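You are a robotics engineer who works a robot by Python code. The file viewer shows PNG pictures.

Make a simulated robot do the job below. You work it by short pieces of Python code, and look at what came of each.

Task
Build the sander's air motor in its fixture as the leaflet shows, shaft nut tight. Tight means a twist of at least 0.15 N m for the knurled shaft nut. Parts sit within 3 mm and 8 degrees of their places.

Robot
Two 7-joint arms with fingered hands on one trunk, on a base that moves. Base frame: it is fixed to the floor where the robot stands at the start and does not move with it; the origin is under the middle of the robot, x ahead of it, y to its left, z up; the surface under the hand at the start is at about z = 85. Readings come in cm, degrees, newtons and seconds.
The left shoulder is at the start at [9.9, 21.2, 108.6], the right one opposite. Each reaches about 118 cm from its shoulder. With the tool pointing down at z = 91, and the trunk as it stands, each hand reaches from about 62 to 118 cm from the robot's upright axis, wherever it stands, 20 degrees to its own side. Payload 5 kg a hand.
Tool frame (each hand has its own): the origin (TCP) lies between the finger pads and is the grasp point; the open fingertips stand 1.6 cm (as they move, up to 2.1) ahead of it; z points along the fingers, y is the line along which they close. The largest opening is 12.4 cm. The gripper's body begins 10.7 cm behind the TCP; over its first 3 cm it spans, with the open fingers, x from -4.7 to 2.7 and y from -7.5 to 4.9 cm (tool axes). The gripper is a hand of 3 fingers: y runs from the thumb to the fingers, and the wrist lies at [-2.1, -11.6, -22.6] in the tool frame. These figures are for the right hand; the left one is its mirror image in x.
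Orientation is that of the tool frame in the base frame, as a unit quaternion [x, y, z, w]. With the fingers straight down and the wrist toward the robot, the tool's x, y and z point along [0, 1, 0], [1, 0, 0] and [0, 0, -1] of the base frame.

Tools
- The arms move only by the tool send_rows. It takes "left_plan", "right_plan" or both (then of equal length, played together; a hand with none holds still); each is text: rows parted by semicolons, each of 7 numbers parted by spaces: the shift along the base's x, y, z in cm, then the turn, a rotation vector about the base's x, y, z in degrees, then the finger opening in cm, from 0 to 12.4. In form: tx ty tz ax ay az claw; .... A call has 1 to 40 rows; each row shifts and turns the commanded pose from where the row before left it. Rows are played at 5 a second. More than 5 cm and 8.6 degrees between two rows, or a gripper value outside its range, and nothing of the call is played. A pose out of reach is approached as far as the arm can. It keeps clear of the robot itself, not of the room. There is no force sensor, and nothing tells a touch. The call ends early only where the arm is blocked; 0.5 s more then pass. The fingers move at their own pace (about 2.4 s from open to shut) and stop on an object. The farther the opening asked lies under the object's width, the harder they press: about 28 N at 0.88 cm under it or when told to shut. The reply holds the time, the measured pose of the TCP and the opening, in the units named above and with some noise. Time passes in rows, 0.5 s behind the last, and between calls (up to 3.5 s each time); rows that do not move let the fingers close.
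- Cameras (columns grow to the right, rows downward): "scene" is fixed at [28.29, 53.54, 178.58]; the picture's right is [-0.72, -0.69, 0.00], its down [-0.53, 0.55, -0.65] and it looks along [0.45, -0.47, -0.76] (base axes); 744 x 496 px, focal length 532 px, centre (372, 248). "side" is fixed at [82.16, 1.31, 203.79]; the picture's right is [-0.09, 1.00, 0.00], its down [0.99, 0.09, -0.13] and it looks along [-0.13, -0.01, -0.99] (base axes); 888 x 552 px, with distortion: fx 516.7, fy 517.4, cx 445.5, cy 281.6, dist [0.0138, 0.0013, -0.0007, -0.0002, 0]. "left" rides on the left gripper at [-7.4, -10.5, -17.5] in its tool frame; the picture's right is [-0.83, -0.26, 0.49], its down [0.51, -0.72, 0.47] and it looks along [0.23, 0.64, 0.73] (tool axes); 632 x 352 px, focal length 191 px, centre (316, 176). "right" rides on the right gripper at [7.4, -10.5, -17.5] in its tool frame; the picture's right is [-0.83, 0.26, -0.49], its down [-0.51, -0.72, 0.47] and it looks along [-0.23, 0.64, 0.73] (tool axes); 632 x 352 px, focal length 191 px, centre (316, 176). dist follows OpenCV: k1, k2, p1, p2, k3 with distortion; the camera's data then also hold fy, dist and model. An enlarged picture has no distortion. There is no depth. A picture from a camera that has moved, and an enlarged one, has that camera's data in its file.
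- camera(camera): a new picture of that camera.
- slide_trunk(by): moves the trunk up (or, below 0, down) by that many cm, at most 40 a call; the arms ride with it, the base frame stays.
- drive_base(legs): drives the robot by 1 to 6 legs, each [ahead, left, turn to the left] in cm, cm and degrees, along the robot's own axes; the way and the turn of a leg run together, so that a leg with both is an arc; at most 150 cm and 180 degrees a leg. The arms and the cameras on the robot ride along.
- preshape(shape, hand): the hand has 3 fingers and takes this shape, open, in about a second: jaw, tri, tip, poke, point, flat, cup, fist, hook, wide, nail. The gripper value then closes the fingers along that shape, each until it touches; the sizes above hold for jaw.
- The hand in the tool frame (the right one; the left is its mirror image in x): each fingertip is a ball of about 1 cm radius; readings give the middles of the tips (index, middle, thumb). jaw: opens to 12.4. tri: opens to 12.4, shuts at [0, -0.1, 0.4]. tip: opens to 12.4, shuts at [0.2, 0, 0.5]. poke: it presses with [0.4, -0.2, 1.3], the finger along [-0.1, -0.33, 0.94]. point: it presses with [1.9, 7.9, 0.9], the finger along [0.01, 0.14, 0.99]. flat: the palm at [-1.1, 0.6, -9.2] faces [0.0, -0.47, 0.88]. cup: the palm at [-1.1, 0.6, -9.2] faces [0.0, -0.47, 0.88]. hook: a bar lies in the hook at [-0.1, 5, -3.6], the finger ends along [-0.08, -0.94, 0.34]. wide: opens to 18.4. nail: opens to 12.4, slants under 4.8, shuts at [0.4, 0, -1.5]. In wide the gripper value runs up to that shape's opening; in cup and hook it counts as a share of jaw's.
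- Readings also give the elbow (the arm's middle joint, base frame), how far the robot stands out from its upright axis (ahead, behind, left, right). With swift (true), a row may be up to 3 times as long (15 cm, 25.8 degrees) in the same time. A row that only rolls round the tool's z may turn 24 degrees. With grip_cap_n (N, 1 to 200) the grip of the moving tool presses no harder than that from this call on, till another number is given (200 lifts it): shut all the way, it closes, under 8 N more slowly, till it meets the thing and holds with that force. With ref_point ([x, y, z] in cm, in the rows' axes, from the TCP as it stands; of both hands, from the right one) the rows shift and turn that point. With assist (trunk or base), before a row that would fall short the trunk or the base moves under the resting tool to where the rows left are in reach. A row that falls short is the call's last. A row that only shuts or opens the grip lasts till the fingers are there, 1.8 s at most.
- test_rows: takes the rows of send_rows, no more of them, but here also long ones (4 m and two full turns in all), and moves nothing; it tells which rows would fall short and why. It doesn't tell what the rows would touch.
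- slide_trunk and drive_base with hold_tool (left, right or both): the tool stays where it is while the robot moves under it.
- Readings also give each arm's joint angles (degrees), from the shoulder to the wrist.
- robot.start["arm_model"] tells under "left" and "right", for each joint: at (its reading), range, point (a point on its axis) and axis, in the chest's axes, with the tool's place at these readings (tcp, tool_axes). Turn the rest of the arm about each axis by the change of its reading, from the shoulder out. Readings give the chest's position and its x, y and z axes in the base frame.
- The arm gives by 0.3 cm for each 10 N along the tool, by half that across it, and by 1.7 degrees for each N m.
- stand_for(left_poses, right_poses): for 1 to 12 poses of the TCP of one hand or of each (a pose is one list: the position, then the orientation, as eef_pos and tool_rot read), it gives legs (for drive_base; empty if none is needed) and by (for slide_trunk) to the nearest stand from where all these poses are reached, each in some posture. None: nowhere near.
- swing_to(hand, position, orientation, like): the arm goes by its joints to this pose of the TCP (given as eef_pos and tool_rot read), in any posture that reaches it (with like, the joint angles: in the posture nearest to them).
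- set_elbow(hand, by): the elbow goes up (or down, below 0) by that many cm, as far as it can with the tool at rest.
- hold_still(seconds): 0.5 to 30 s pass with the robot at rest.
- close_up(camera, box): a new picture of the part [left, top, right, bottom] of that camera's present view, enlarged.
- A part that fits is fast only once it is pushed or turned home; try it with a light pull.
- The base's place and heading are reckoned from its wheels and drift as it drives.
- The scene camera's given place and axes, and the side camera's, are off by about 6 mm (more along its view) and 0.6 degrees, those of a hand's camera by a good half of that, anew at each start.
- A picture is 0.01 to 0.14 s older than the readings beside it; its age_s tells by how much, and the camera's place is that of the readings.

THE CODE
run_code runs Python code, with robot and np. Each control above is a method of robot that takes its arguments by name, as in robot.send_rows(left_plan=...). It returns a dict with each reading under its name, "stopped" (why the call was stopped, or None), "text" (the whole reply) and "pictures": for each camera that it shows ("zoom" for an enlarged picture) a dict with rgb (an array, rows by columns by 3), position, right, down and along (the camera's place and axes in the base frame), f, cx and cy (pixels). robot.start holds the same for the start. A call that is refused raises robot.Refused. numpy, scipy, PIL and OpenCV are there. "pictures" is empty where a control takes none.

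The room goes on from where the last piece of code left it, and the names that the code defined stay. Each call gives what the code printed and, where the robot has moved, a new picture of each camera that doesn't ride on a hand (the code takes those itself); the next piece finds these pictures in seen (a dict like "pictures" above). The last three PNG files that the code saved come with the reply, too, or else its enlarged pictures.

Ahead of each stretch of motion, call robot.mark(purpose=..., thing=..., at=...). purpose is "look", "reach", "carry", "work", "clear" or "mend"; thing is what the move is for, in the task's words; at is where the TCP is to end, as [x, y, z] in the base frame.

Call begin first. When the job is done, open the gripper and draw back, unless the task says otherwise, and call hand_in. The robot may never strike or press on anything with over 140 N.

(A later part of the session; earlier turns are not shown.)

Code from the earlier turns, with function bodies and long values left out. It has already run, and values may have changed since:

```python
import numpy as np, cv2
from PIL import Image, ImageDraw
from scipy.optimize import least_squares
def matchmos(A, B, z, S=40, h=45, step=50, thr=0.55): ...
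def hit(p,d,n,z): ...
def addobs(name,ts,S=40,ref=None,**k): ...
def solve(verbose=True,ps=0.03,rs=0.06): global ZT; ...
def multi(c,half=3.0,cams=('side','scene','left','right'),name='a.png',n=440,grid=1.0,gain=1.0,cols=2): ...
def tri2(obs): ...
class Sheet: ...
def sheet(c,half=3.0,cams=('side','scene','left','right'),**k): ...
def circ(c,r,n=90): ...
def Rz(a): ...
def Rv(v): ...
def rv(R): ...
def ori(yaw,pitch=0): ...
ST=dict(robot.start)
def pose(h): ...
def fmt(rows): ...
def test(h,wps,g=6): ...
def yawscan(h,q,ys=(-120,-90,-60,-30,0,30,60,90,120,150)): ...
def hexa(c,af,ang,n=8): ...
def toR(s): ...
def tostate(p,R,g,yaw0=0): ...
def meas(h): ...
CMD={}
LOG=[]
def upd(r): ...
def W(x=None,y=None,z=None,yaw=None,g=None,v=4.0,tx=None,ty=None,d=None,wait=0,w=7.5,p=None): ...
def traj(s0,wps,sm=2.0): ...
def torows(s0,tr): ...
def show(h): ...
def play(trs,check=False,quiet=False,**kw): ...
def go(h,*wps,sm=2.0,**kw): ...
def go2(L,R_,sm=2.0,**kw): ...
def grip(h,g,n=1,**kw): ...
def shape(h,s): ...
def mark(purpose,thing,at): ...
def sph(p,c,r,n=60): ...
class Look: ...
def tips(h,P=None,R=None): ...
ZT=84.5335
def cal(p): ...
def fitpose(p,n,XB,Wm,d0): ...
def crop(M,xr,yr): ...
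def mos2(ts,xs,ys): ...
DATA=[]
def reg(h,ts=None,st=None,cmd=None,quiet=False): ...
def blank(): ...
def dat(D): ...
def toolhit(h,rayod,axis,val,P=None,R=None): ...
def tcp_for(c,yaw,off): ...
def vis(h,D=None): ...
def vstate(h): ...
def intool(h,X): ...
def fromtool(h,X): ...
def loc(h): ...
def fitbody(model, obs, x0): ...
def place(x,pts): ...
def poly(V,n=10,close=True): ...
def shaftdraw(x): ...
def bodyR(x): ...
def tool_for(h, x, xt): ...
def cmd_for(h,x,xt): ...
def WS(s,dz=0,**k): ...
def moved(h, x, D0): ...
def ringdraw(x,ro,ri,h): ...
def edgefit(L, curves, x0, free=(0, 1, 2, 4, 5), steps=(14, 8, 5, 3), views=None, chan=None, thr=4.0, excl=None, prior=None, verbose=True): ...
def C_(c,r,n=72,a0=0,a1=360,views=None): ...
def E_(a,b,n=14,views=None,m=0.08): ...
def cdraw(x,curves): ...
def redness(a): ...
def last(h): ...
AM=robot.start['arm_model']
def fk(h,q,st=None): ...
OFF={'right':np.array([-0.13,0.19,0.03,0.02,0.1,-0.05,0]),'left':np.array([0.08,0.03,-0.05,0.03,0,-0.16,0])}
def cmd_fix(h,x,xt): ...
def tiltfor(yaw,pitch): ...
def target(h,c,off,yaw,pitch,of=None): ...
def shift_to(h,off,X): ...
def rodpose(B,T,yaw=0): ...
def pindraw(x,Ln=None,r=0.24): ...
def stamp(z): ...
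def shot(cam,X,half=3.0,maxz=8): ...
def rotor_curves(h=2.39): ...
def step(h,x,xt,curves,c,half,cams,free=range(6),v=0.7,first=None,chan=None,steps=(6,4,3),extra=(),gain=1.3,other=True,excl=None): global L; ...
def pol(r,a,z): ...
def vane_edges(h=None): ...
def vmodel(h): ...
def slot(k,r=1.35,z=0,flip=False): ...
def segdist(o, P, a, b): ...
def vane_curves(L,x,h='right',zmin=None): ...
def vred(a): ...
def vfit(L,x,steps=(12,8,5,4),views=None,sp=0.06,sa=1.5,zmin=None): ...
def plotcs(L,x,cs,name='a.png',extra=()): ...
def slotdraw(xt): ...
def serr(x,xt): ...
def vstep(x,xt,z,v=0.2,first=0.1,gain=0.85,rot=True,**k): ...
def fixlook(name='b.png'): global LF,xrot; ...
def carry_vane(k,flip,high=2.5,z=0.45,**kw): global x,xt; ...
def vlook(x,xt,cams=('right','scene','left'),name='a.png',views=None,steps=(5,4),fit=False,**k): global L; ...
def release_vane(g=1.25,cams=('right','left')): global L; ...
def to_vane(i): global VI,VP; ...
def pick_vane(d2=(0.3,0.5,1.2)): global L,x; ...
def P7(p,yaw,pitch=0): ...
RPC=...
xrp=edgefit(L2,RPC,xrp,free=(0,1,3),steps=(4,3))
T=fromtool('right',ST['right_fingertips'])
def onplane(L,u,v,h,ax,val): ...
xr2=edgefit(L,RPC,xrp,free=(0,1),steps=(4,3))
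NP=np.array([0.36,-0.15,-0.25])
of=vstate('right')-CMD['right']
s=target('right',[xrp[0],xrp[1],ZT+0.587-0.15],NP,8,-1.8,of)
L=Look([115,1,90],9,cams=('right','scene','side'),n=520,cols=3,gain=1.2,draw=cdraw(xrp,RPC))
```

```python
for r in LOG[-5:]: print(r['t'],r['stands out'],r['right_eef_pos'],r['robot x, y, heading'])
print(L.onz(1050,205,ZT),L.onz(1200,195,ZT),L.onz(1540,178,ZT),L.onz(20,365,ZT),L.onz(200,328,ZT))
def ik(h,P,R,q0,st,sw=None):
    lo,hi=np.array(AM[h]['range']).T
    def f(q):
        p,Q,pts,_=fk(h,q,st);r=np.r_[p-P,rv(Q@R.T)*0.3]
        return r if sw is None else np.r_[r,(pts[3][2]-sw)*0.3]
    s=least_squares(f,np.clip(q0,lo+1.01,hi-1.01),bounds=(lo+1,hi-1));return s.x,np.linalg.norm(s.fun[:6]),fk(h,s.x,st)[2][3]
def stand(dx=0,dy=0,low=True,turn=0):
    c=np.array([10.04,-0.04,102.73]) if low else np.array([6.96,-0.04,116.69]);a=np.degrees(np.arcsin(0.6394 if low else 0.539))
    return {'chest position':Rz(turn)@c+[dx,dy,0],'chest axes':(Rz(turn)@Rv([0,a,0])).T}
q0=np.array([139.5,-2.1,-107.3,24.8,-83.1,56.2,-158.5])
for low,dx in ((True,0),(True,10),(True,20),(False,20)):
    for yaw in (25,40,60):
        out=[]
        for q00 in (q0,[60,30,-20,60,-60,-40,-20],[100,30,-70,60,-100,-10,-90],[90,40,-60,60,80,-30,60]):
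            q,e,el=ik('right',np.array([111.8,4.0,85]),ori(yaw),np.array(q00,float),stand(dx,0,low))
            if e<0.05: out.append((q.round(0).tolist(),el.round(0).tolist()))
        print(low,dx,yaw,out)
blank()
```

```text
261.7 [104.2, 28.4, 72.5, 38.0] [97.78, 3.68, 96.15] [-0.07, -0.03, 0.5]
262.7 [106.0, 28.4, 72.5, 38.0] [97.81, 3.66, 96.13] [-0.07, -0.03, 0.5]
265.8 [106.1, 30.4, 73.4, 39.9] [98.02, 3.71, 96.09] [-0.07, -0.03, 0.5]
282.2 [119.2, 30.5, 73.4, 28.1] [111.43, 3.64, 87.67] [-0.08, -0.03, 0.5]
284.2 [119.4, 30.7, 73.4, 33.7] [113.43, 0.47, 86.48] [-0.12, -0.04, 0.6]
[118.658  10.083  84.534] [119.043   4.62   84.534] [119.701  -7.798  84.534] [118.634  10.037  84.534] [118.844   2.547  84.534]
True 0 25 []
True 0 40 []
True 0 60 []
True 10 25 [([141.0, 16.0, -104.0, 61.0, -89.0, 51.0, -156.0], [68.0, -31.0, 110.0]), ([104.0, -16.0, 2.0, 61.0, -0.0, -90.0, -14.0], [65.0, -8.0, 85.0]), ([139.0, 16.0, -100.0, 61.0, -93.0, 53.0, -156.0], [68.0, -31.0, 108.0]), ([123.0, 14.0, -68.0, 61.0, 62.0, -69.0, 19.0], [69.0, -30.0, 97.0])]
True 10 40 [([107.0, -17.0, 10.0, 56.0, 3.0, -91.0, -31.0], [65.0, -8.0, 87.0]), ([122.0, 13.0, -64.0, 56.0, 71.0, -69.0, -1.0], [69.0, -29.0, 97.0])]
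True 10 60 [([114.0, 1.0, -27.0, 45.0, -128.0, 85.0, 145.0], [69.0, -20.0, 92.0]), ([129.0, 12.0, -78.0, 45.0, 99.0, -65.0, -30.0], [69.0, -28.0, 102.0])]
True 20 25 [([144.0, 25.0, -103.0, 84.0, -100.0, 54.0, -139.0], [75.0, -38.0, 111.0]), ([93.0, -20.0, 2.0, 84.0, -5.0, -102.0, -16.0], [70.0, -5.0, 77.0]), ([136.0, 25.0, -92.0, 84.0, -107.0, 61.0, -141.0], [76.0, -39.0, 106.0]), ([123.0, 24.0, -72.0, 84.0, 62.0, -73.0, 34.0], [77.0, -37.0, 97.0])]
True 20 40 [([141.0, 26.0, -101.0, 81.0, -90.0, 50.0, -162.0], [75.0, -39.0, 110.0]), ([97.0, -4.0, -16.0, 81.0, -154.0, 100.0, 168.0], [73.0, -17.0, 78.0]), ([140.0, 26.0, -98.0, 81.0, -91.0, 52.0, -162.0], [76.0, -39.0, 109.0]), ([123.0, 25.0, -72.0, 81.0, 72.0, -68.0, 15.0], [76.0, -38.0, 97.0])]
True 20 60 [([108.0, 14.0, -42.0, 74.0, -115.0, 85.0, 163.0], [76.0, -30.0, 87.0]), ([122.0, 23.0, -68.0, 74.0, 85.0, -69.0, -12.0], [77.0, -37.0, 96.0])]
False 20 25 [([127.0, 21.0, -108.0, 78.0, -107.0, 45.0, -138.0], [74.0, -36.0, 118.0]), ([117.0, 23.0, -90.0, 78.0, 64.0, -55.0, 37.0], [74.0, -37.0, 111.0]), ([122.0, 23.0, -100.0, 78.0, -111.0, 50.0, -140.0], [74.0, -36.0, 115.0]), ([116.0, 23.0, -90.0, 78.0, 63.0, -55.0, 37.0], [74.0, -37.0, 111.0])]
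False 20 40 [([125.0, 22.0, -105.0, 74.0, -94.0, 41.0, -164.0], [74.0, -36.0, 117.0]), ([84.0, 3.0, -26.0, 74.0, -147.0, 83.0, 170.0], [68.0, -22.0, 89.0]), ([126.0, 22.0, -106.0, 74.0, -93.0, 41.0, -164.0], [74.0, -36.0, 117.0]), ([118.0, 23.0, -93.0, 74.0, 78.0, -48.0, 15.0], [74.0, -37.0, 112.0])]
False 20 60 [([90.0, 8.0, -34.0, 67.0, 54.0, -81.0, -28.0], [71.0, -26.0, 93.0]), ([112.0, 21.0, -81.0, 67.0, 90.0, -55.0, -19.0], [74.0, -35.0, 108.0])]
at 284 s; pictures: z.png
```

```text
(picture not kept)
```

```python
OFF['right']=np.array([0.1,0.42,0.05,0.2,0.05,-0.1,0])
IDX=np.array([0.42,2.3,-1.5])
s=target('right',[xrp[0]-0.15,xrp[1],ZT+0.39+1.3+1.5],IDX,3,0);print(s)
mark('mend','rear plate',s)
go('right',W(d=[-1.5,0,0.7],v=1.0,g=3.0),W(d=[-2.0,1.0,1.0],ty=-8,v=1.5,w=4),WS(s,0.3,v=1.2,w=4),WS(s,v=0.6),check=True,grip_cap_n=200)
print(ST['stands out'],ST['right_joint angles'],ST['chest position'],ST['left_eef_pos'])
loc('right');reg('left',quiet=True);T=fromtool('right',ST['right_fingertips']);print(T[[0,2]]-xrp[:3])
L=Look([xrp[0]-1,xrp[1],85.6],4.4,cams=('right','scene','side'),n=520,cols=3,gain=1.2,draw=cdraw(xrp,RPC),balls=[np.r_[T[0],1],np.r_[T[2],1]])
```

```text
[109.291   3.198  86.174   2.8    -0.05    0.1     4.2  ]
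STOPPED: stopped in row 2 (right hand): the arm was blocked; the commanded pose is now the measured one
t: 285.0
left_eef_pos: [74.59, 24.93, 90.17]
left_tool_rot: [0.932, 0.34, 0.043, 0.116]
left_gripper_width: 5.1
left_shape: tri
left_fingertips: [[-1.21, 3.46, 0.49], [1.19, 3.57, 0.43], [-0.04, -3.61, 0.25]]
left_joint angles: [109.1, 67.7, -55.1, 111.9, 96.3, -56.8, -9.4]
left_elbow: [31.53, 64.51, 95.96]
right_eef_pos: [113.18, 0.54, 85.47]
right_tool_rot: [0.637, 0.758, 0.098, 0.101]
right_gripper_width: 4.11
right_shape: nail
right_fingertips: [[0.33, 3.17, -1.24], [-1.26, -0.39, -5.66], [0.33, -2.27, -1.56]]
right_joint angles: [139.0, 10.9, -109.6, 49.1, -106.9, 38.9, -135.7]
right_elbo
Traceback (most recent call last):
  File "code147", line 5, in <module>
    go('right',W(d=[-1.5,0,0.7],v=1.0,g=3.0),W(d=[-2.0,1.0,1.0],ty=-8,v=1.5,w=4),WS(s,0.3,v=1.2,w=4),WS(s,v=0.6),check=True,grip_cap_n=200)
    ~~^^^^^^^^^^^^^^^^^^^^^^^^^^^^^^^^^^^^^^^^^^^^^^^^^^^^^^^^^^^^^^^^^^^^^^^^^^^^^^^^^^^^^^^^^^^^^^^^^^^^^^^^^^^^^^^^^^^^^^^^^^^^^^^^^^^^^
RuntimeError: stopped
at 285 s; pictures: scene, side
```

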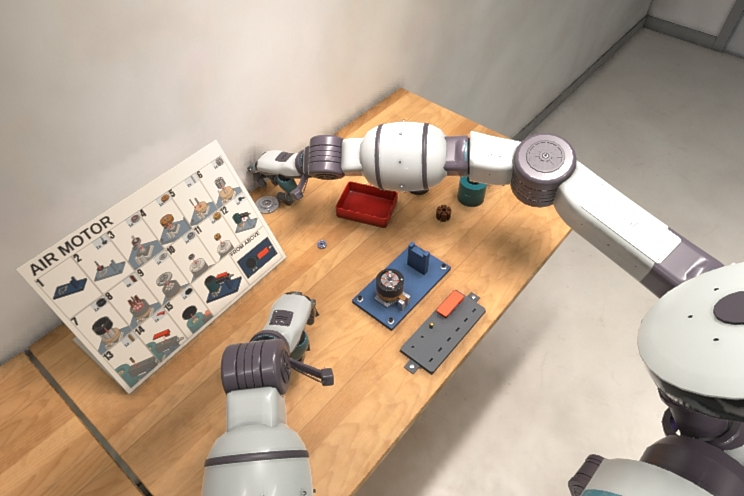

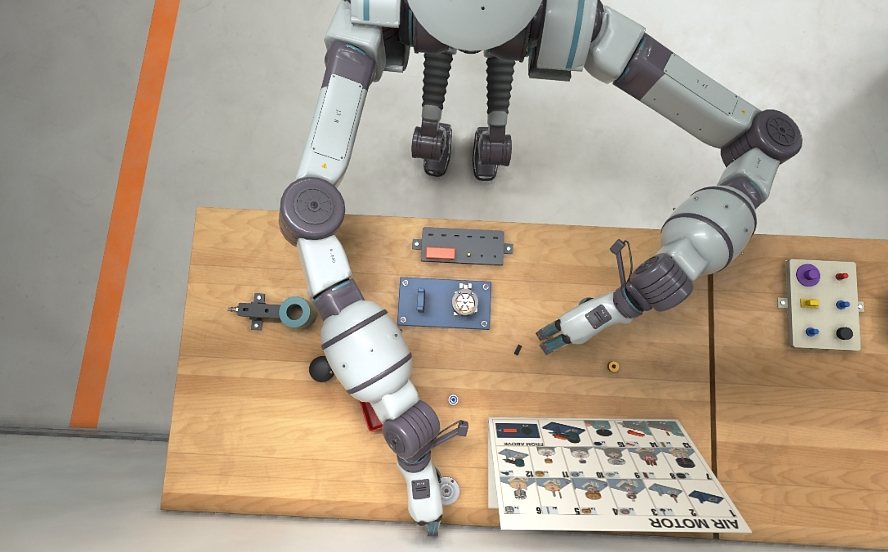

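```python
print(LOG[-1]['text'][380:])
loc('right');T=fromtool('right',ST['right_fingertips']);print(T)
L=Look([117,1.5,89.5],6,cams=('right','scene','side'),n=560,cols=3,gain=1.4,balls=[np.r_[T[0],1],np.r_[T[2],1]])
Image.fromarray(robot.camera(camera='right')['pictures']['right']['rgb']).resize((1264,704)).save('b.png')
```

```text
98, 0.101]
right_gripper_width: 4.11
right_shape: nail
right_fingertips: [[0.33, 3.17, -1.24], [-1.26, -0.39, -5.66], [0.33, -2.27, -1.56]]
right_joint angles: [139.0, 10.9, -109.6, 49.1, -106.9, 38.9, -135.7]
right_elbow: [58.79, -26.88, 108.12]
right joints allow a turn about the tool's z of: [50.0, -10.0]
trunk travel left (down, up): [-20.5, 35.8]
robot x, y, heading: [-0.09, -0.01, 0.7]
stands out: [119.4, 30.6, 73.3, 36.4]
chest position: [9.72, -0.09, 102.82]
chest axes: [[0.7711, 0.0031, -0.6367], [-0.0028, 1.0, 0.0015], [0.6367, 0.0006, 0.7711]]
stopped in row 2 (right hand): the arm was blocked; the commanded pose is now the measured one
right n 15 vis [113.43   0.95  85.68   9.2    1.54 -15.85] vis-cmd [ 0.25  0.41  0.21 -0.71  0.38  0.28] vis-read [ 0.25  0.41  0.21 -0.71  0.38  0.28]
[[116.051   1.734  87.734]
 [111.716  -0.509  91.038]
 [110.801   0.876  86.552]]
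at 286 s; pictures: a.png, b.png
```

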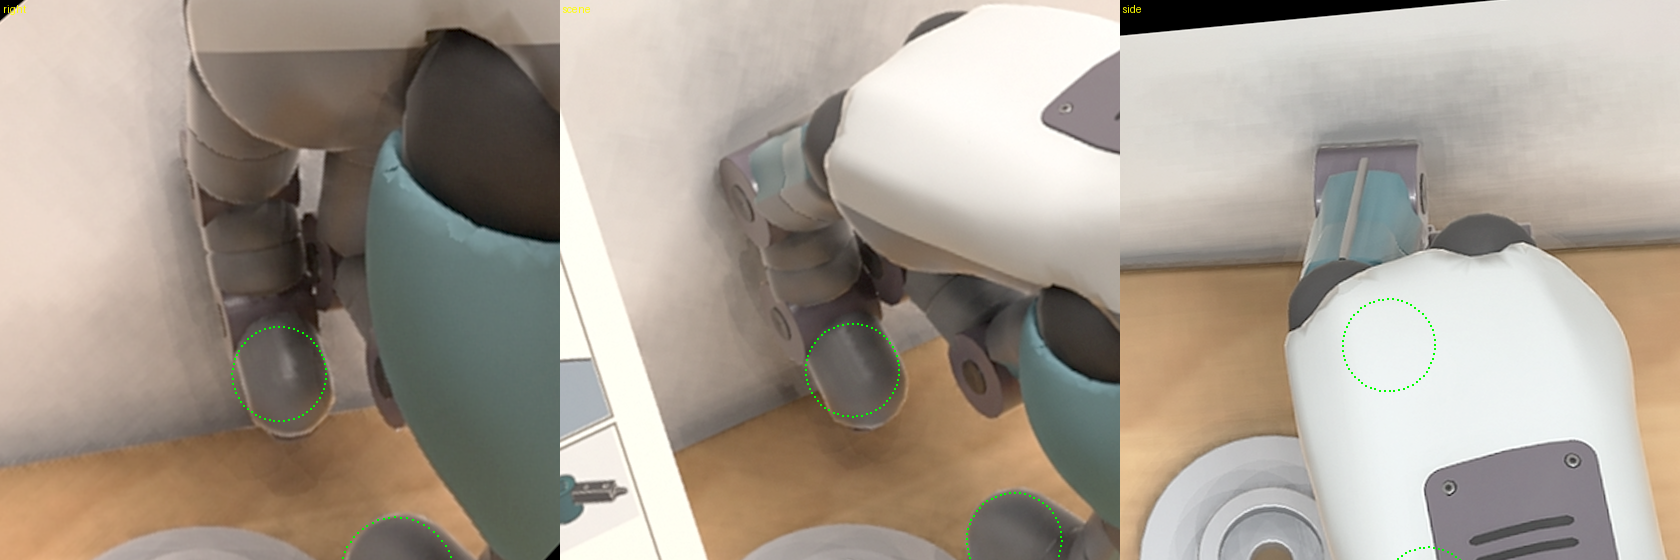

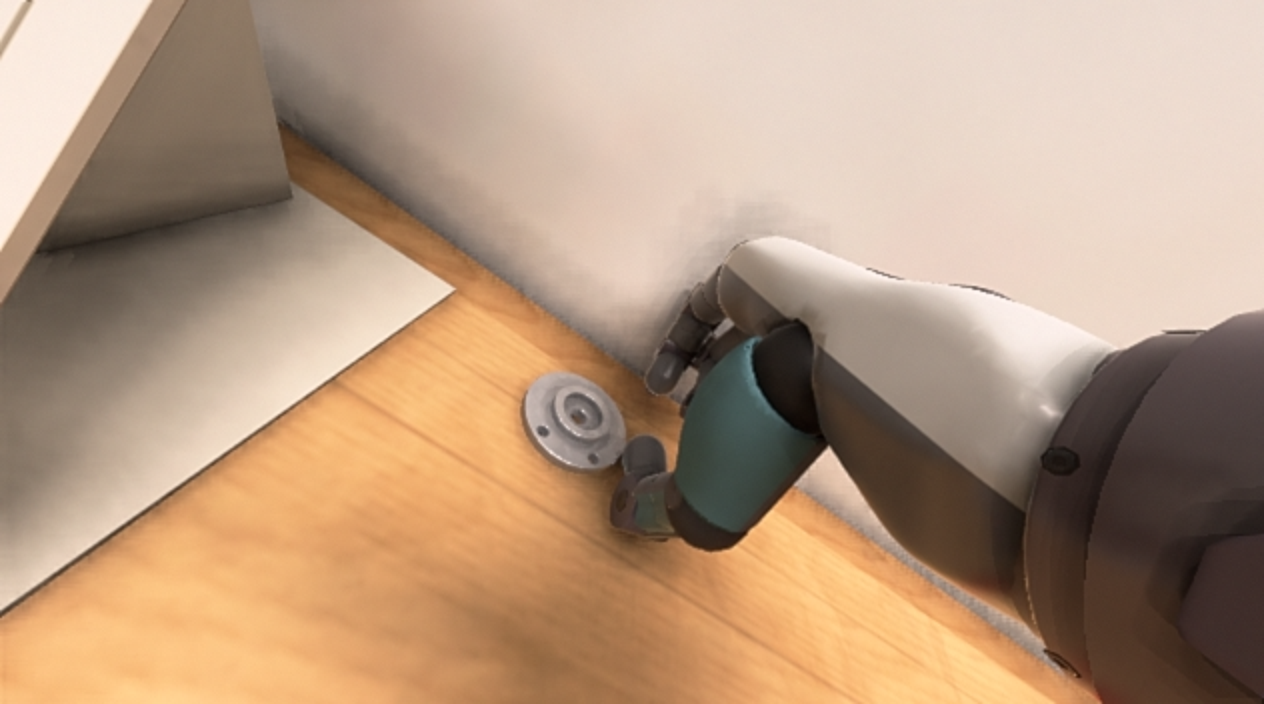

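```python
r=robot.camera(camera='right');print(r['text'][:1500])
for r_ in LOG[-3:]:
    p,Q,pts,_=fk('right',r_['right_joint angles'],r_);print(r_['t'],p.round(2),r_['right_eef_pos'],'wrist',pts[5].round(1),'sh',pts[1].round(1))
blank()
```

```text
taken
282.2 [111.47   3.74  87.76] [111.43, 3.64, 87.67] wrist [100.2   0.1 110.3] sh [ 11.8 -21.2 101. ]
284.2 [113.38   0.35  86.53] [113.43, 0.47, 86.48] wrist [ 97.6  -3.7 106. ] sh [ 11.  -21.1 101.6]
285.0 [113.08   0.46  85.39] [113.18, 0.54, 85.47] wrist [ 96.2  -4.  103.9] sh [ 11.3 -21.3 101.5]
at 286 s; pictures: z.png
```

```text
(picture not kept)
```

```python
for h in ('right','left'):
    for k in range(2):
        p=robot.camera(camera=h)['pictures'][h];Rc=np.array([p['right'],p['down'],p['along']]).T
        D=[d for d in DATA if d['h']==h and abs(d['t']-282.2)<0.3][-1]
        Rm=D['R'].T@D['nomR'];tm=D['R'].T@(np.array(D['nomC'])-D['P'])
        R=Rc@Rm.T;P=np.array(p['position'])-R@tm;print(h,tostate(P,R,0).round(2))
print([ (d['t'],vis('left',d)[0].round(2)) for d in DATA if d['h']=='left'][-3:]);loc('left')
L=Look([117.5,2,91],3.2,cams=('right','scene'),n=700,cols=2,gain=1.6)
```

```text
right [113.26   0.38  85.72   9.1    1.26 -15.88   0.  ]
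right [113.26   0.38  85.72   9.1    1.26 -15.88   0.  ]
left [ 74.62  25.04  90.19 -49.63 -10.75  -9.33   0.  ]
left [ 74.62  25.04  90.19 -49.63 -10.75  -9.33   0.  ]
[(258.8, array([74.77, 24.99, 89.81])), (265.8, array([74.77, 24.99, 89.84])), (282.2, array([74.69, 24.99, 89.9 ]))]
left n 109 vis [ 74.36  25.26  90.08 -49.66 -10.74  -9.31] vis-cmd [-0.64  0.26 -0.42  0.34 -0.02 -0.31] vis-read [-0.23  0.33 -0.09  0.26  0.09 -0.1 ]
at 286 s; pictures: a.png
```

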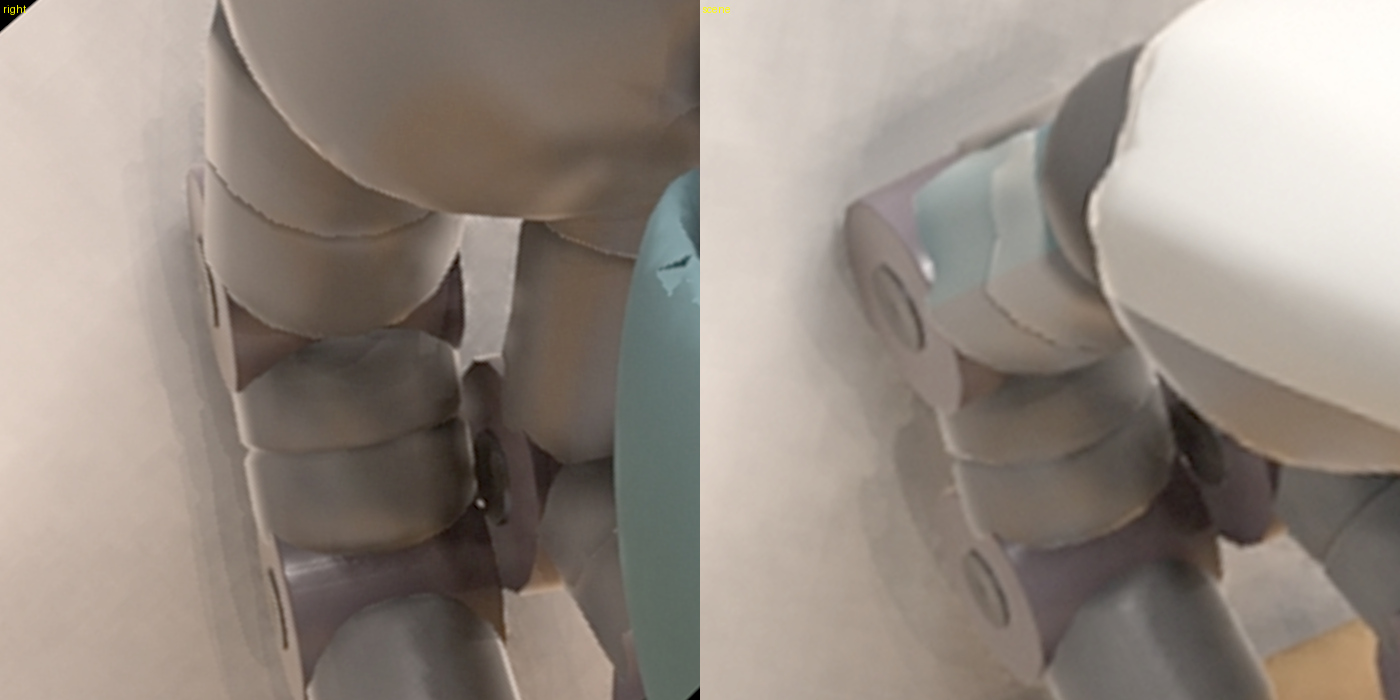

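```python
r=upd(robot.hold_still(seconds=0.5));print(r['text']);blank()
```

```text
t: 286.2
left_eef_pos: [74.61, 25.22, 90.31]
left_tool_rot: [0.932, 0.341, 0.043, 0.116]
left_gripper_width: 5.1
left_shape: tri
left_fingertips: [[-1.21, 3.46, 0.49], [1.19, 3.57, 0.43], [-0.04, -3.61, 0.25]]
left_joint angles: [109.0, 67.7, -55.1, 111.9, 96.3, -56.7, -9.5]
left_elbow: [31.41, 64.35, 95.88]
right_eef_pos: [113.53, 0.66, 86.07]
right_tool_rot: [0.643, 0.754, 0.096, 0.097]
right_gripper_width: 2.76
right_shape: nail
right_fingertips: [[0.36, 2.4, -1.44], [-1.26, -0.39, -5.66], [0.21, -2.28, -1.78]]
right_joint angles: [139.0, 10.2, -108.9, 47.4, -105.7, 39.7, -136.8]
right_elbow: [58.85, -26.07, 108.11]
trunk travel left (down, up): [-20.5, 35.8]
robot x, y, heading: [0.15, -0.12, 0.2]
stands out: [119.5, 30.6, 73.4, 35.7]
chest position: [9.65, 0.04, 102.89]
chest axes: [[0.771, 0.003, -0.6368], [-0.0035, 1.0, 0.0004], [0.6368, 0.0019, 0.771]]
at 286 s; pictures: scene, side, z.png
```

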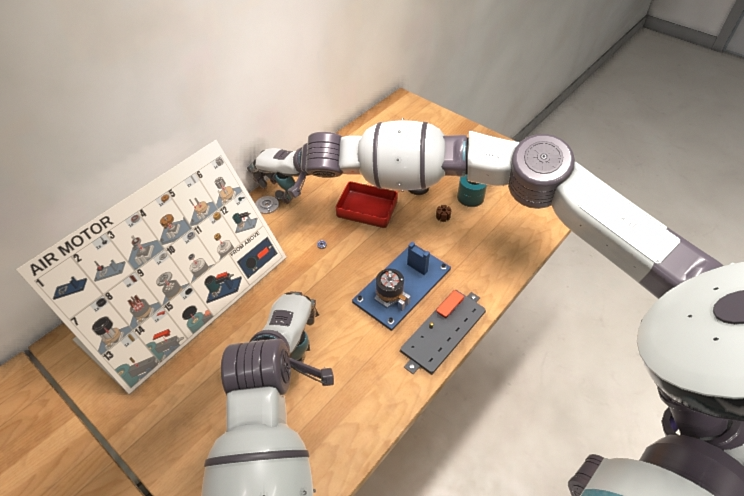

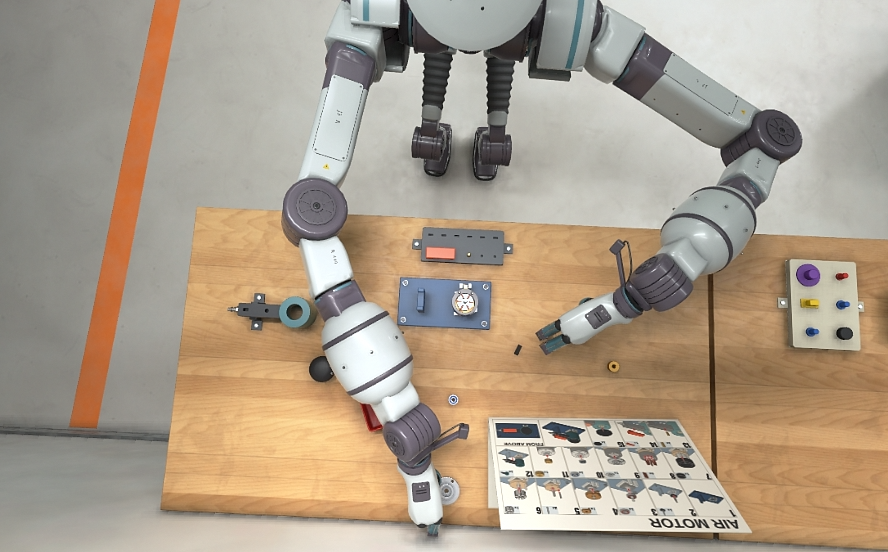

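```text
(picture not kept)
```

```python
mark('mend','hand at the wall',[110,1,88])
r=upd(robot.preshape(shape='fist',hand='right'));print(r['text']);blank()
```

```text
STOPPED: the arm was blocked; the commanded pose is now the measured one
t: 288.5
left_eef_pos: [74.56, 24.95, 90.29]
left_tool_rot: [0.932, 0.341, 0.042, 0.116]
left_gripper_width: 5.1
left_shape: tri
left_fingertips: [[-1.21, 3.46, 0.49], [1.19, 3.57, 0.43], [-0.04, -3.61, 0.25]]
left_joint angles: [109.0, 67.7, -55.1, 111.9, 96.3, -56.7, -9.5]
left_elbow: [31.54, 64.36, 96.33]
right_eef_pos: [106.39, 1.06, 81.12]
right_tool_rot: [0.693, 0.701, 0.123, 0.118]
right_gripper_width: 0.04
right_shape: flat
right_fingertips: [[3.02, 13.55, -6.04], [-1.4, 12.72, -1.93], [5.33, 6.8, -5.77]]
right_joint angles: [141.4, 16.6, -115.2, 70.8, -130.5, 46.6, -99.1]
right_elbow: [57.52, -31.25, 109.55]
trunk travel left (down, up): [-20.5, 35.8]
robot x, y, heading: [0.15, -0.12, 0.2]
stands out: [119.2, 30.5, 73.4, 41.3]
chest position: [9.79, 0.1, 102.87]
chest axes: [[0.7705, 0.0025, -0.6375], [-0.003, 1.0, 0.0004], [0.6375, 0.0016, 0.7705]]
stopped: the arm was blocked; the commanded pose is now the measured one
at 288 s; pictures: scene, side, z.png
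```

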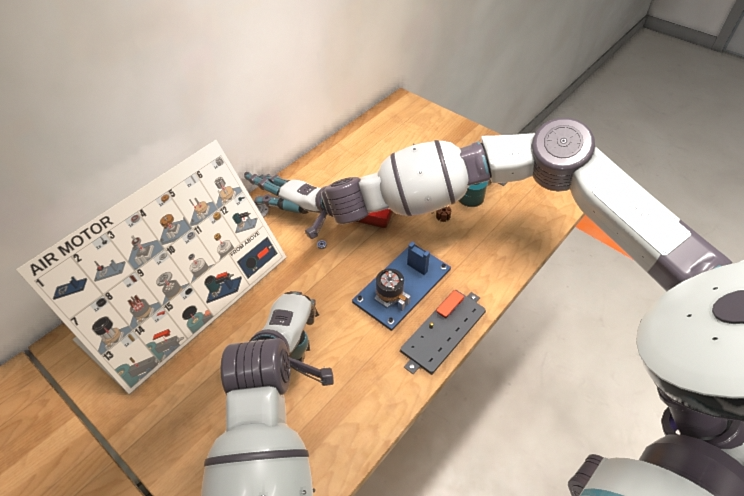

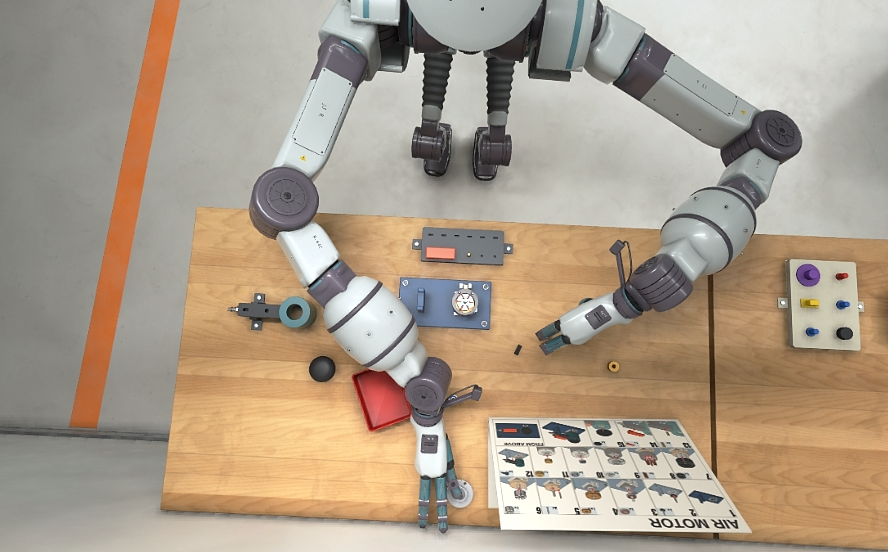

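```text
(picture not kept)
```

```python
CMD['right']=meas('right');print(CMD['right'])
try: loc('right')
except Exception as e: print(e)
T=tips('right');print(T)
L=Look([111,4,88],11,cams=('right','scene','side'),n=560,cols=3,gain=1.2,balls=[np.r_[t,1] for t in T])
Image.fromarray(robot.camera(camera='right')['pictures']['right']['rgb']).resize((1264,704)).save('b.png')
```

```text
[106.39    1.06   81.12    0.658   0.52  -19.614   0.04 ]
right n 19 vis [106.57   1.26  81.03   0.89   0.79 -19.43] vis-cmd [ 0.18  0.2  -0.09  0.23  0.27  0.18] vis-read [ 0.18  0.2  -0.09  0.23  0.27  0.18]
[[117.088   4.161  91.374]
 [117.74   -0.231  87.202]
 [110.792   6.406  88.865]]
at 288 s; pictures: a.png, b.png
```

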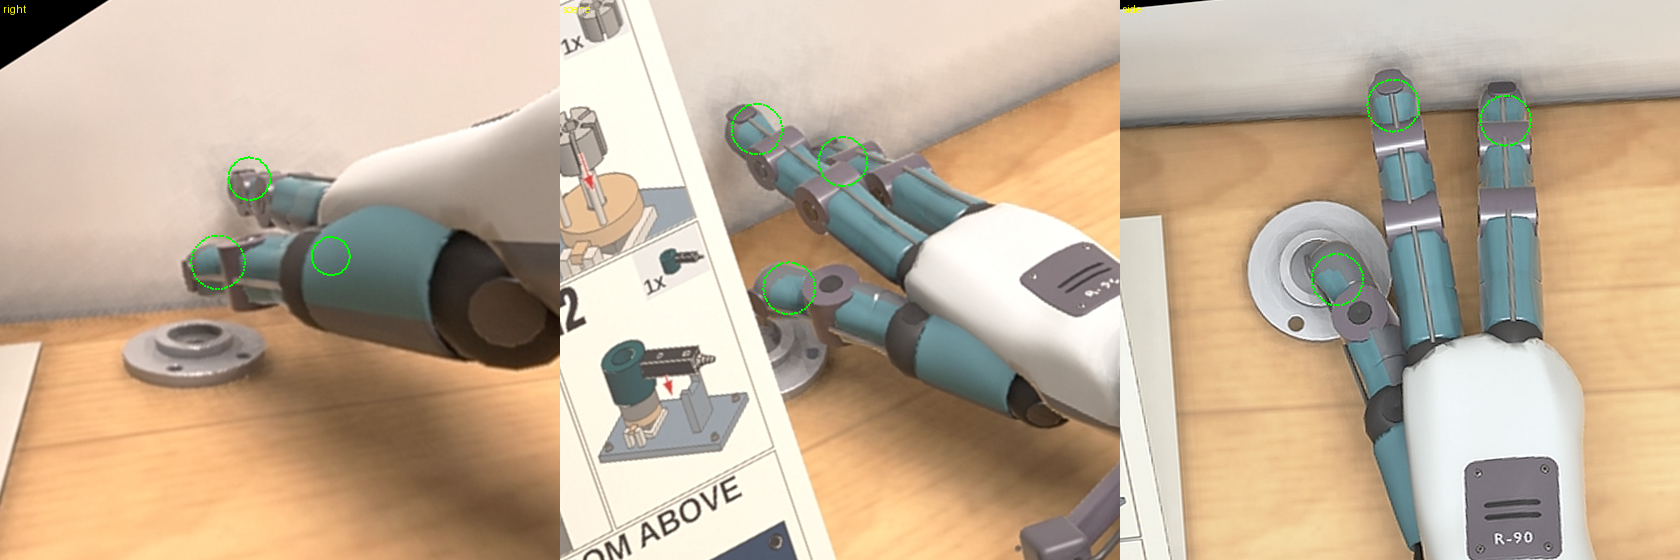

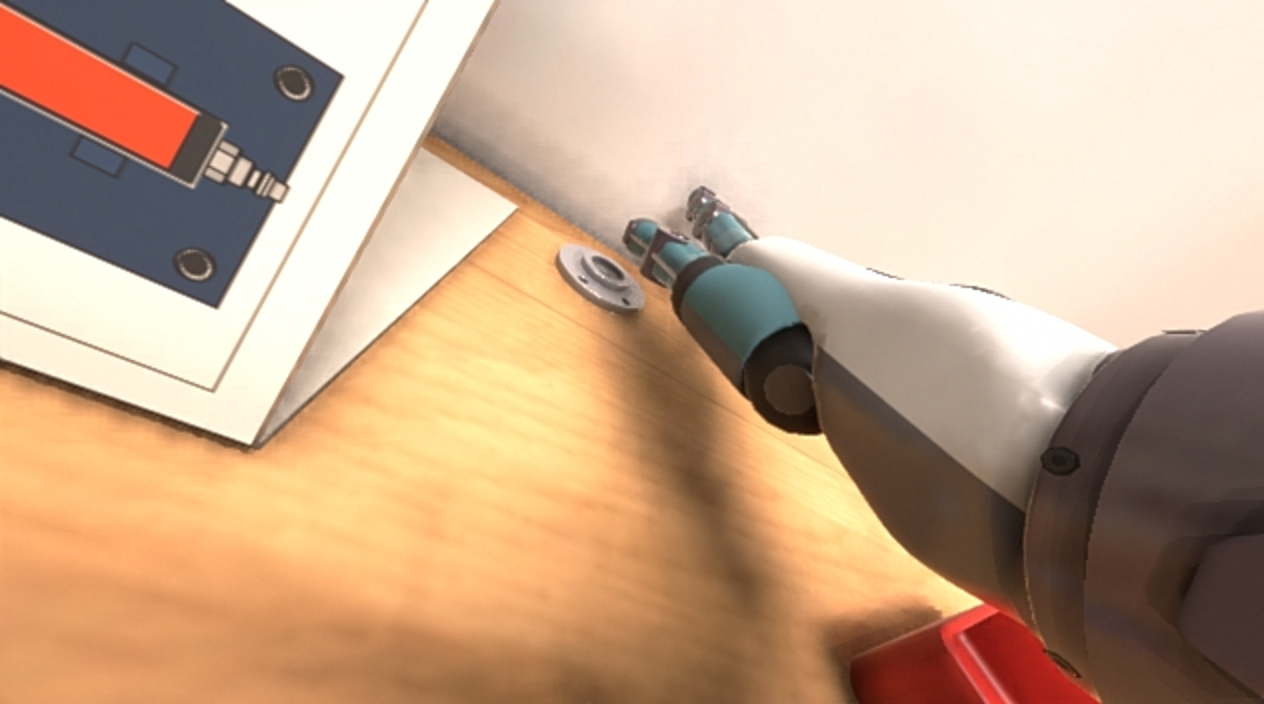

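```python
mark('mend','hand at the wall',[97,0,90])
CMD['right'][6]=12.4
s=CMD['right'].copy();tr=[]
for d in ([-2,0,1.2],[-2.2,0,1.8],[-2.2,-0.3,2.0],[-1.6,-0.4,2.0],[-1.0,-0.3,1.4],[-0.4,0,0.6]):
    s=s.copy();s[:3]+=d;tr.append(s)
r=play({'right':np.array(tr)});print(r['text'][380:]);blank()
```

```text
right t 290.2 meas [ 97.94  -0.44  90.56   1.64   0.26 -17.91  11.91] err [ 0.95 -0.5   0.44  0.98 -0.26  1.71] tips [[1.57, 11.8, -2.97], [-1.49, 13.14, -2.46], [5.12, 6.93, -5.84]]
, 0.11]
right_gripper_width: 11.91
right_shape: flat
right_fingertips: [[1.57, 11.8, -2.97], [-1.49, 13.14, -2.46], [5.12, 6.93, -5.84]]
right_joint angles: [152.3, 24.2, -113.8, 88.1, -124.4, 55.2, -99.9]
right_elbow: [53.92, -37.82, 116.89]
right joints allow a turn about the tool's z of: [140.0, -40.0]
trunk travel left (down, up): [-20.5, 35.8]
robot x, y, heading: [0.1, -0.13, 0.1]
stands out: [111.1, 30.4, 73.4, 47.0]
chest position: [10.16, -0.02, 102.35]
chest axes: [[0.767, 0.0015, -0.6417], [-0.0021, 1.0, 0.0], [0.6417, 0.0014, 0.767]]
at 290 s; pictures: scene, side, z.png
```

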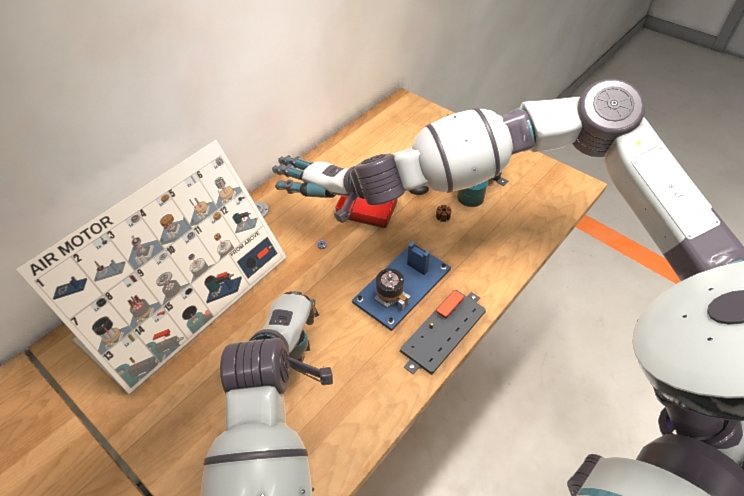

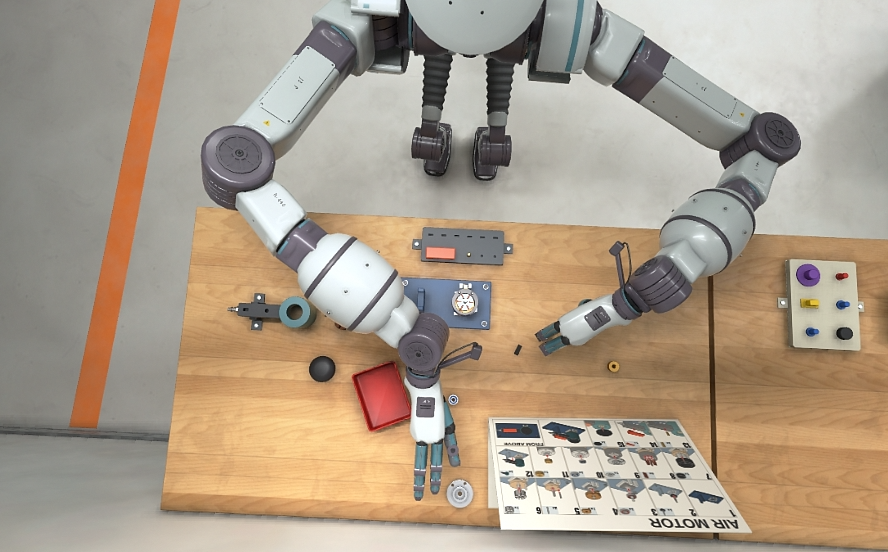

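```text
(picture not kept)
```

```python
CMD['right']=meas('right')-np.array([-0.1,0.15,0.1,0.3,0.05,0.05,0])
mark('mend','rear plate',[110,7,86])
shape('right','nail');loc('right');loc('left');print(ST['stands out'],ST['robot x, y, heading'])
L2=Look([112.3,7.4,85.1],4.0,cams=('side','scene','right'),n=520,cols=3,gain=1.0,name='b.png')
```

```text
right t 291.1 meas [ 97.91  -0.46  90.56   1.64   0.26 -17.91  11.27] err [-0.13  0.13  0.1   0.3   0.05  0.05] tips [[0.02, 7.22, 0.31], [-1.3, -0.41, -5.46], [0.89, -6.5, 0.52]]
right n 60 vis [ 97.95  -0.13  90.5    1.6    0.29 -17.82] vis-cmd [-0.09  0.46  0.04  0.26  0.09  0.14] vis-read [ 0.04  0.33 -0.06 -0.04  0.04  0.09]
left n 108 vis [ 74.6   25.19  89.84 -49.72 -10.79  -9.13] vis-cmd [-0.4   0.19 -0.66  0.28 -0.07 -0.13] vis-read [-0.18  0.19 -0.21  0.09  0.1  -0.12]
[106.4, 30.4, 73.4, 47.0] [0.1, -0.13, 0.1]
at 299 s; pictures: scene, side, b.png
```

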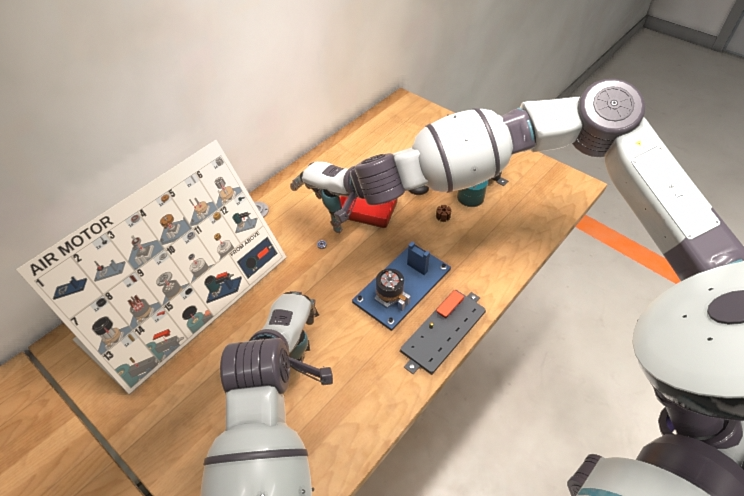

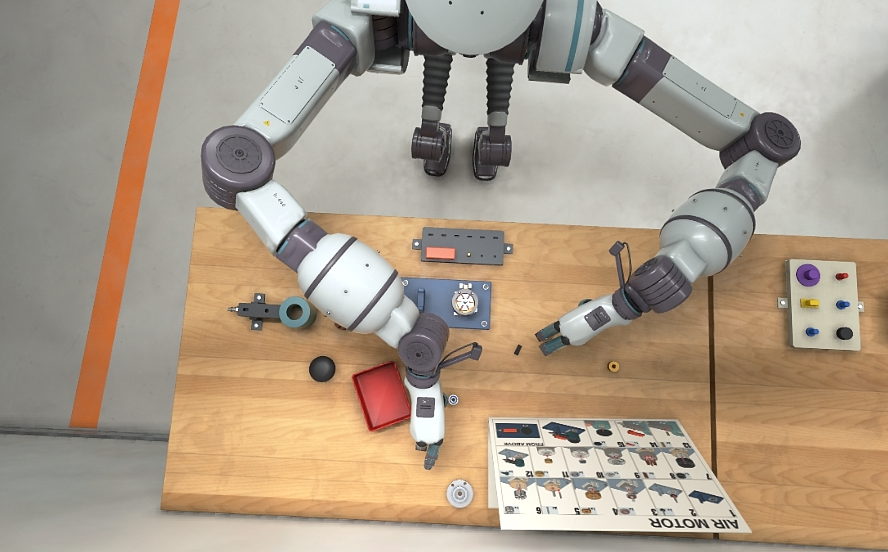

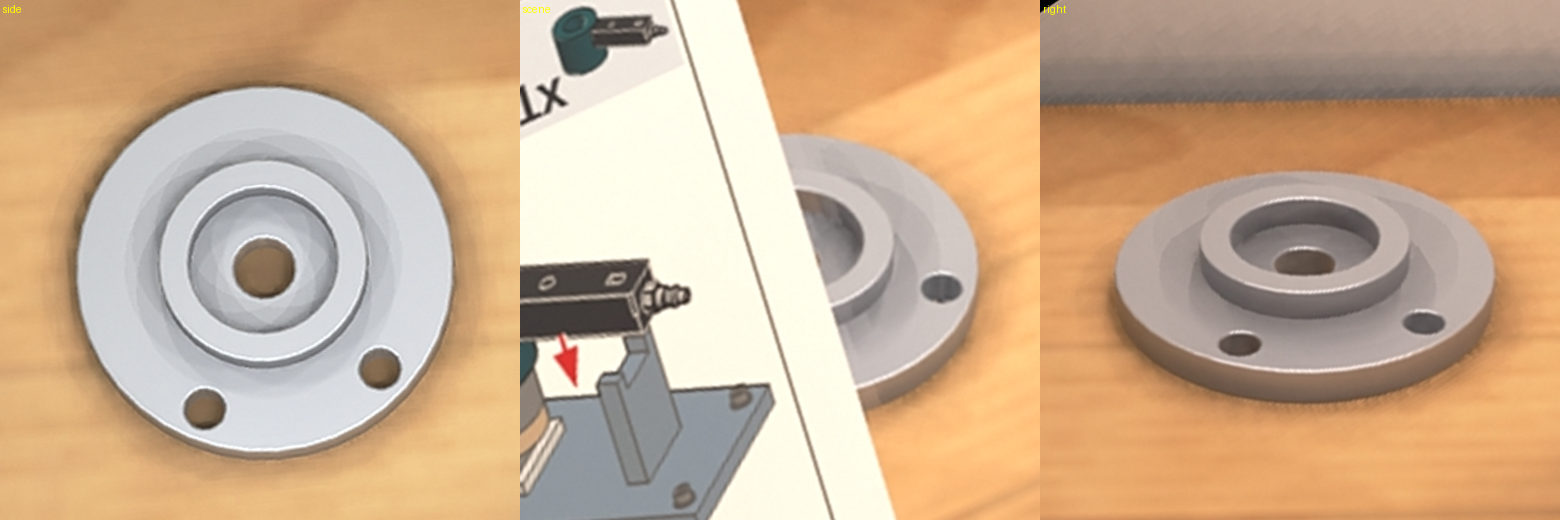

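```python
xrp=edgefit(L2,RPC,np.array([112.2,7.33,ZT,13,0,0]),free=(0,1,3),steps=(10,6,4,3),views=(0,2))
OFF['right']=np.array([-0.05,0.5,0.0,0.25,0.08,0.0,0])
IDX=np.array([0.42,2.25,-1.48])
s=target('right',[xrp[0]-0.15-0.6,xrp[1],ZT+0.39+1.3+1.5],IDX,10,-5);print(s)
go('right',W(102,3.0,90,yaw=6,tx=0.5,ty=-11,g=5,v=2),WS(s-[2,0.3,0,0,0,0,0],1.6,g=2.6,v=1.5,w=5),WS(s,v=0.7),check=True,grip_cap_n=200)
print(ST['stands out'],ST['right_joint angles'])
loc('right');T=fromtool('right',ST['right_fingertips']);print(T[[0,2]]-xrp[:3])
L=Look([xrp[0]-1,xrp[1],86],4.4,cams=('right','scene','side'),n=520,cols=3,gain=1.2,draw=cdraw(xrp,RPC),balls=[np.r_[T[0],1],np.r_[T[2],1]])
```

```text
fit [112.145   7.328  84.534  12.621   0.      0.   ] inliers {0: '83/98', 2: '107/115'}
[109.438   6.047  86.053   9.75    0.788  -4.924  11.3  ]
right t 304.1 meas [109.38   6.35  86.02   9.9    0.71  -4.49   2.65] err [-0.06  0.3  -0.03  0.15 -0.07  0.43] tips [[0.53, 2.26, -1.5], [-1.34, -0.46, -5.72], [0.35, -2.44, -1.62]]
[116.4, 30.4, 73.4, 30.9] [139.8, 4.8, -105.2, 43.0, -95.4, 51.6, -145.0]
right n 11 vis [109.45   6.68  85.99   9.91   0.56  -4.5 ] vis-cmd [ 0.01  0.63 -0.06  0.16 -0.23  0.43] vis-read [ 0.07  0.33 -0.03  0.01 -0.16 -0.  ]
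[[-0.684  0.247  3.133]
 [-5.278 -0.739  2.882]]
at 304 s; pictures: scene, side, a.png
```

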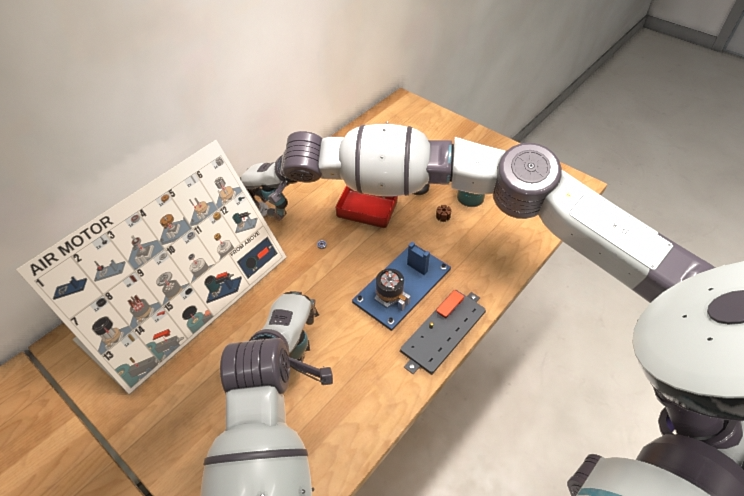

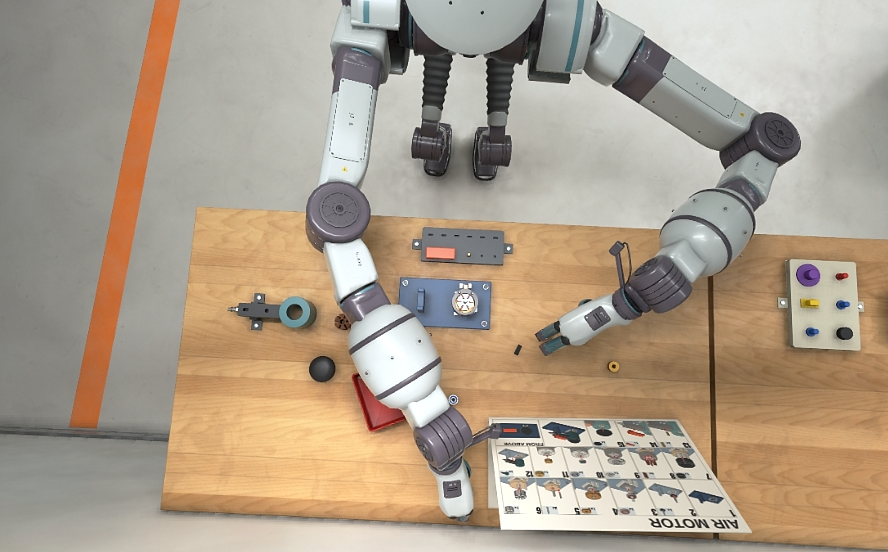

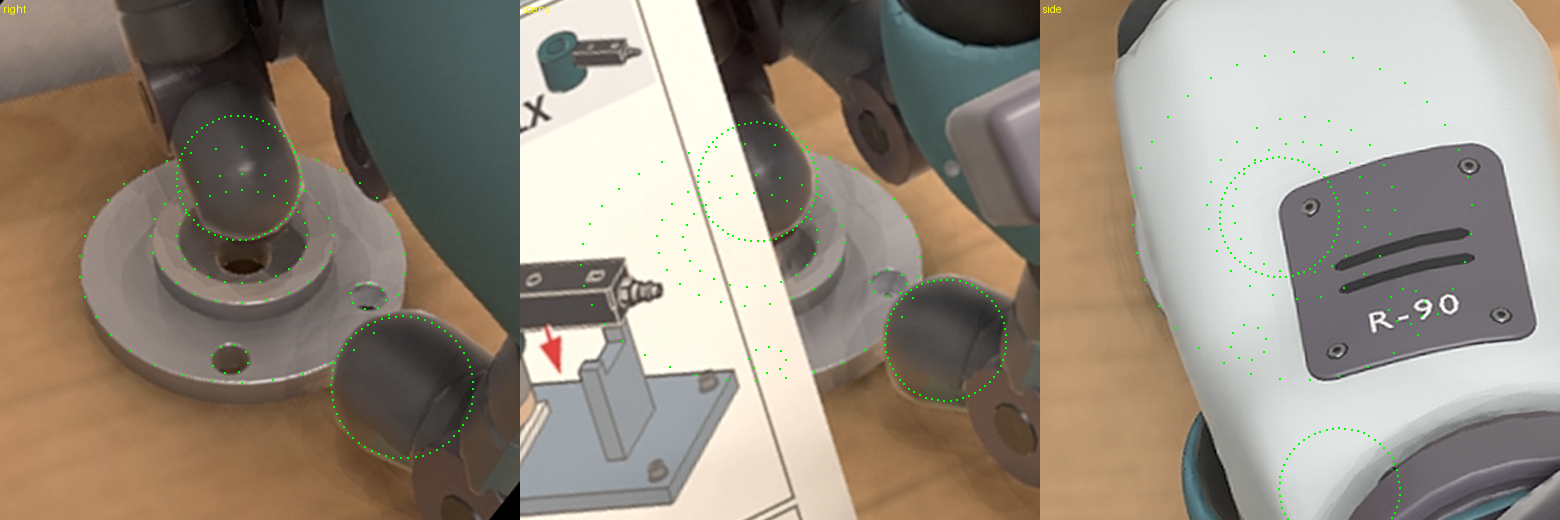

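```python
mark('work','rear plate',[102.5,3,85])
go('right',W(d=[0.62,-0.22,-0.35],v=0.5),W(d=[0,0,-0.9],v=0.45,wait=0.5),W(d=[-1.2,-0.4,0],v=0.6),W(d=[-6.2,-2.7,0],v=1.5),sm=1.5,check=True)
print(ST['stands out'],ST['right_joint angles'])
loc('right');T=fromtool('right',ST['right_fingertips']);print(T[[0,2]]-[0,0,ZT])
L=Look([T[0,0],T[0,1],85.6],4.4,cams=('right','scene'),n=520,cols=3,gain=1.2,balls=[np.r_[T[0],1],np.r_[T[2],1]])
```

```text
right t 307.2 meas [102.73   3.14  85.05   9.9    0.57  -4.67   2.58] err [ 0.07  0.41  0.25  0.15 -0.22  0.26] tips [[0.37, 2.29, -1.36], [-1.34, -0.46, -5.72], [0.35, -2.44, -1.62]]
[109.8, 30.4, 73.4, 40.5] [144.0, 15.9, -109.7, 66.4, -102.3, 50.7, -129.8]
right n 17 vis [102.82   3.35  84.98   9.89   0.69  -4.71] vis-cmd [ 0.16  0.62  0.18  0.14 -0.1   0.21] vis-read [ 0.09  0.21 -0.07 -0.02  0.12 -0.05]
[[104.895   4.085   1.989]
 [100.233   3.252   1.856]]
at 307 s; pictures: scene, side, a.png
```

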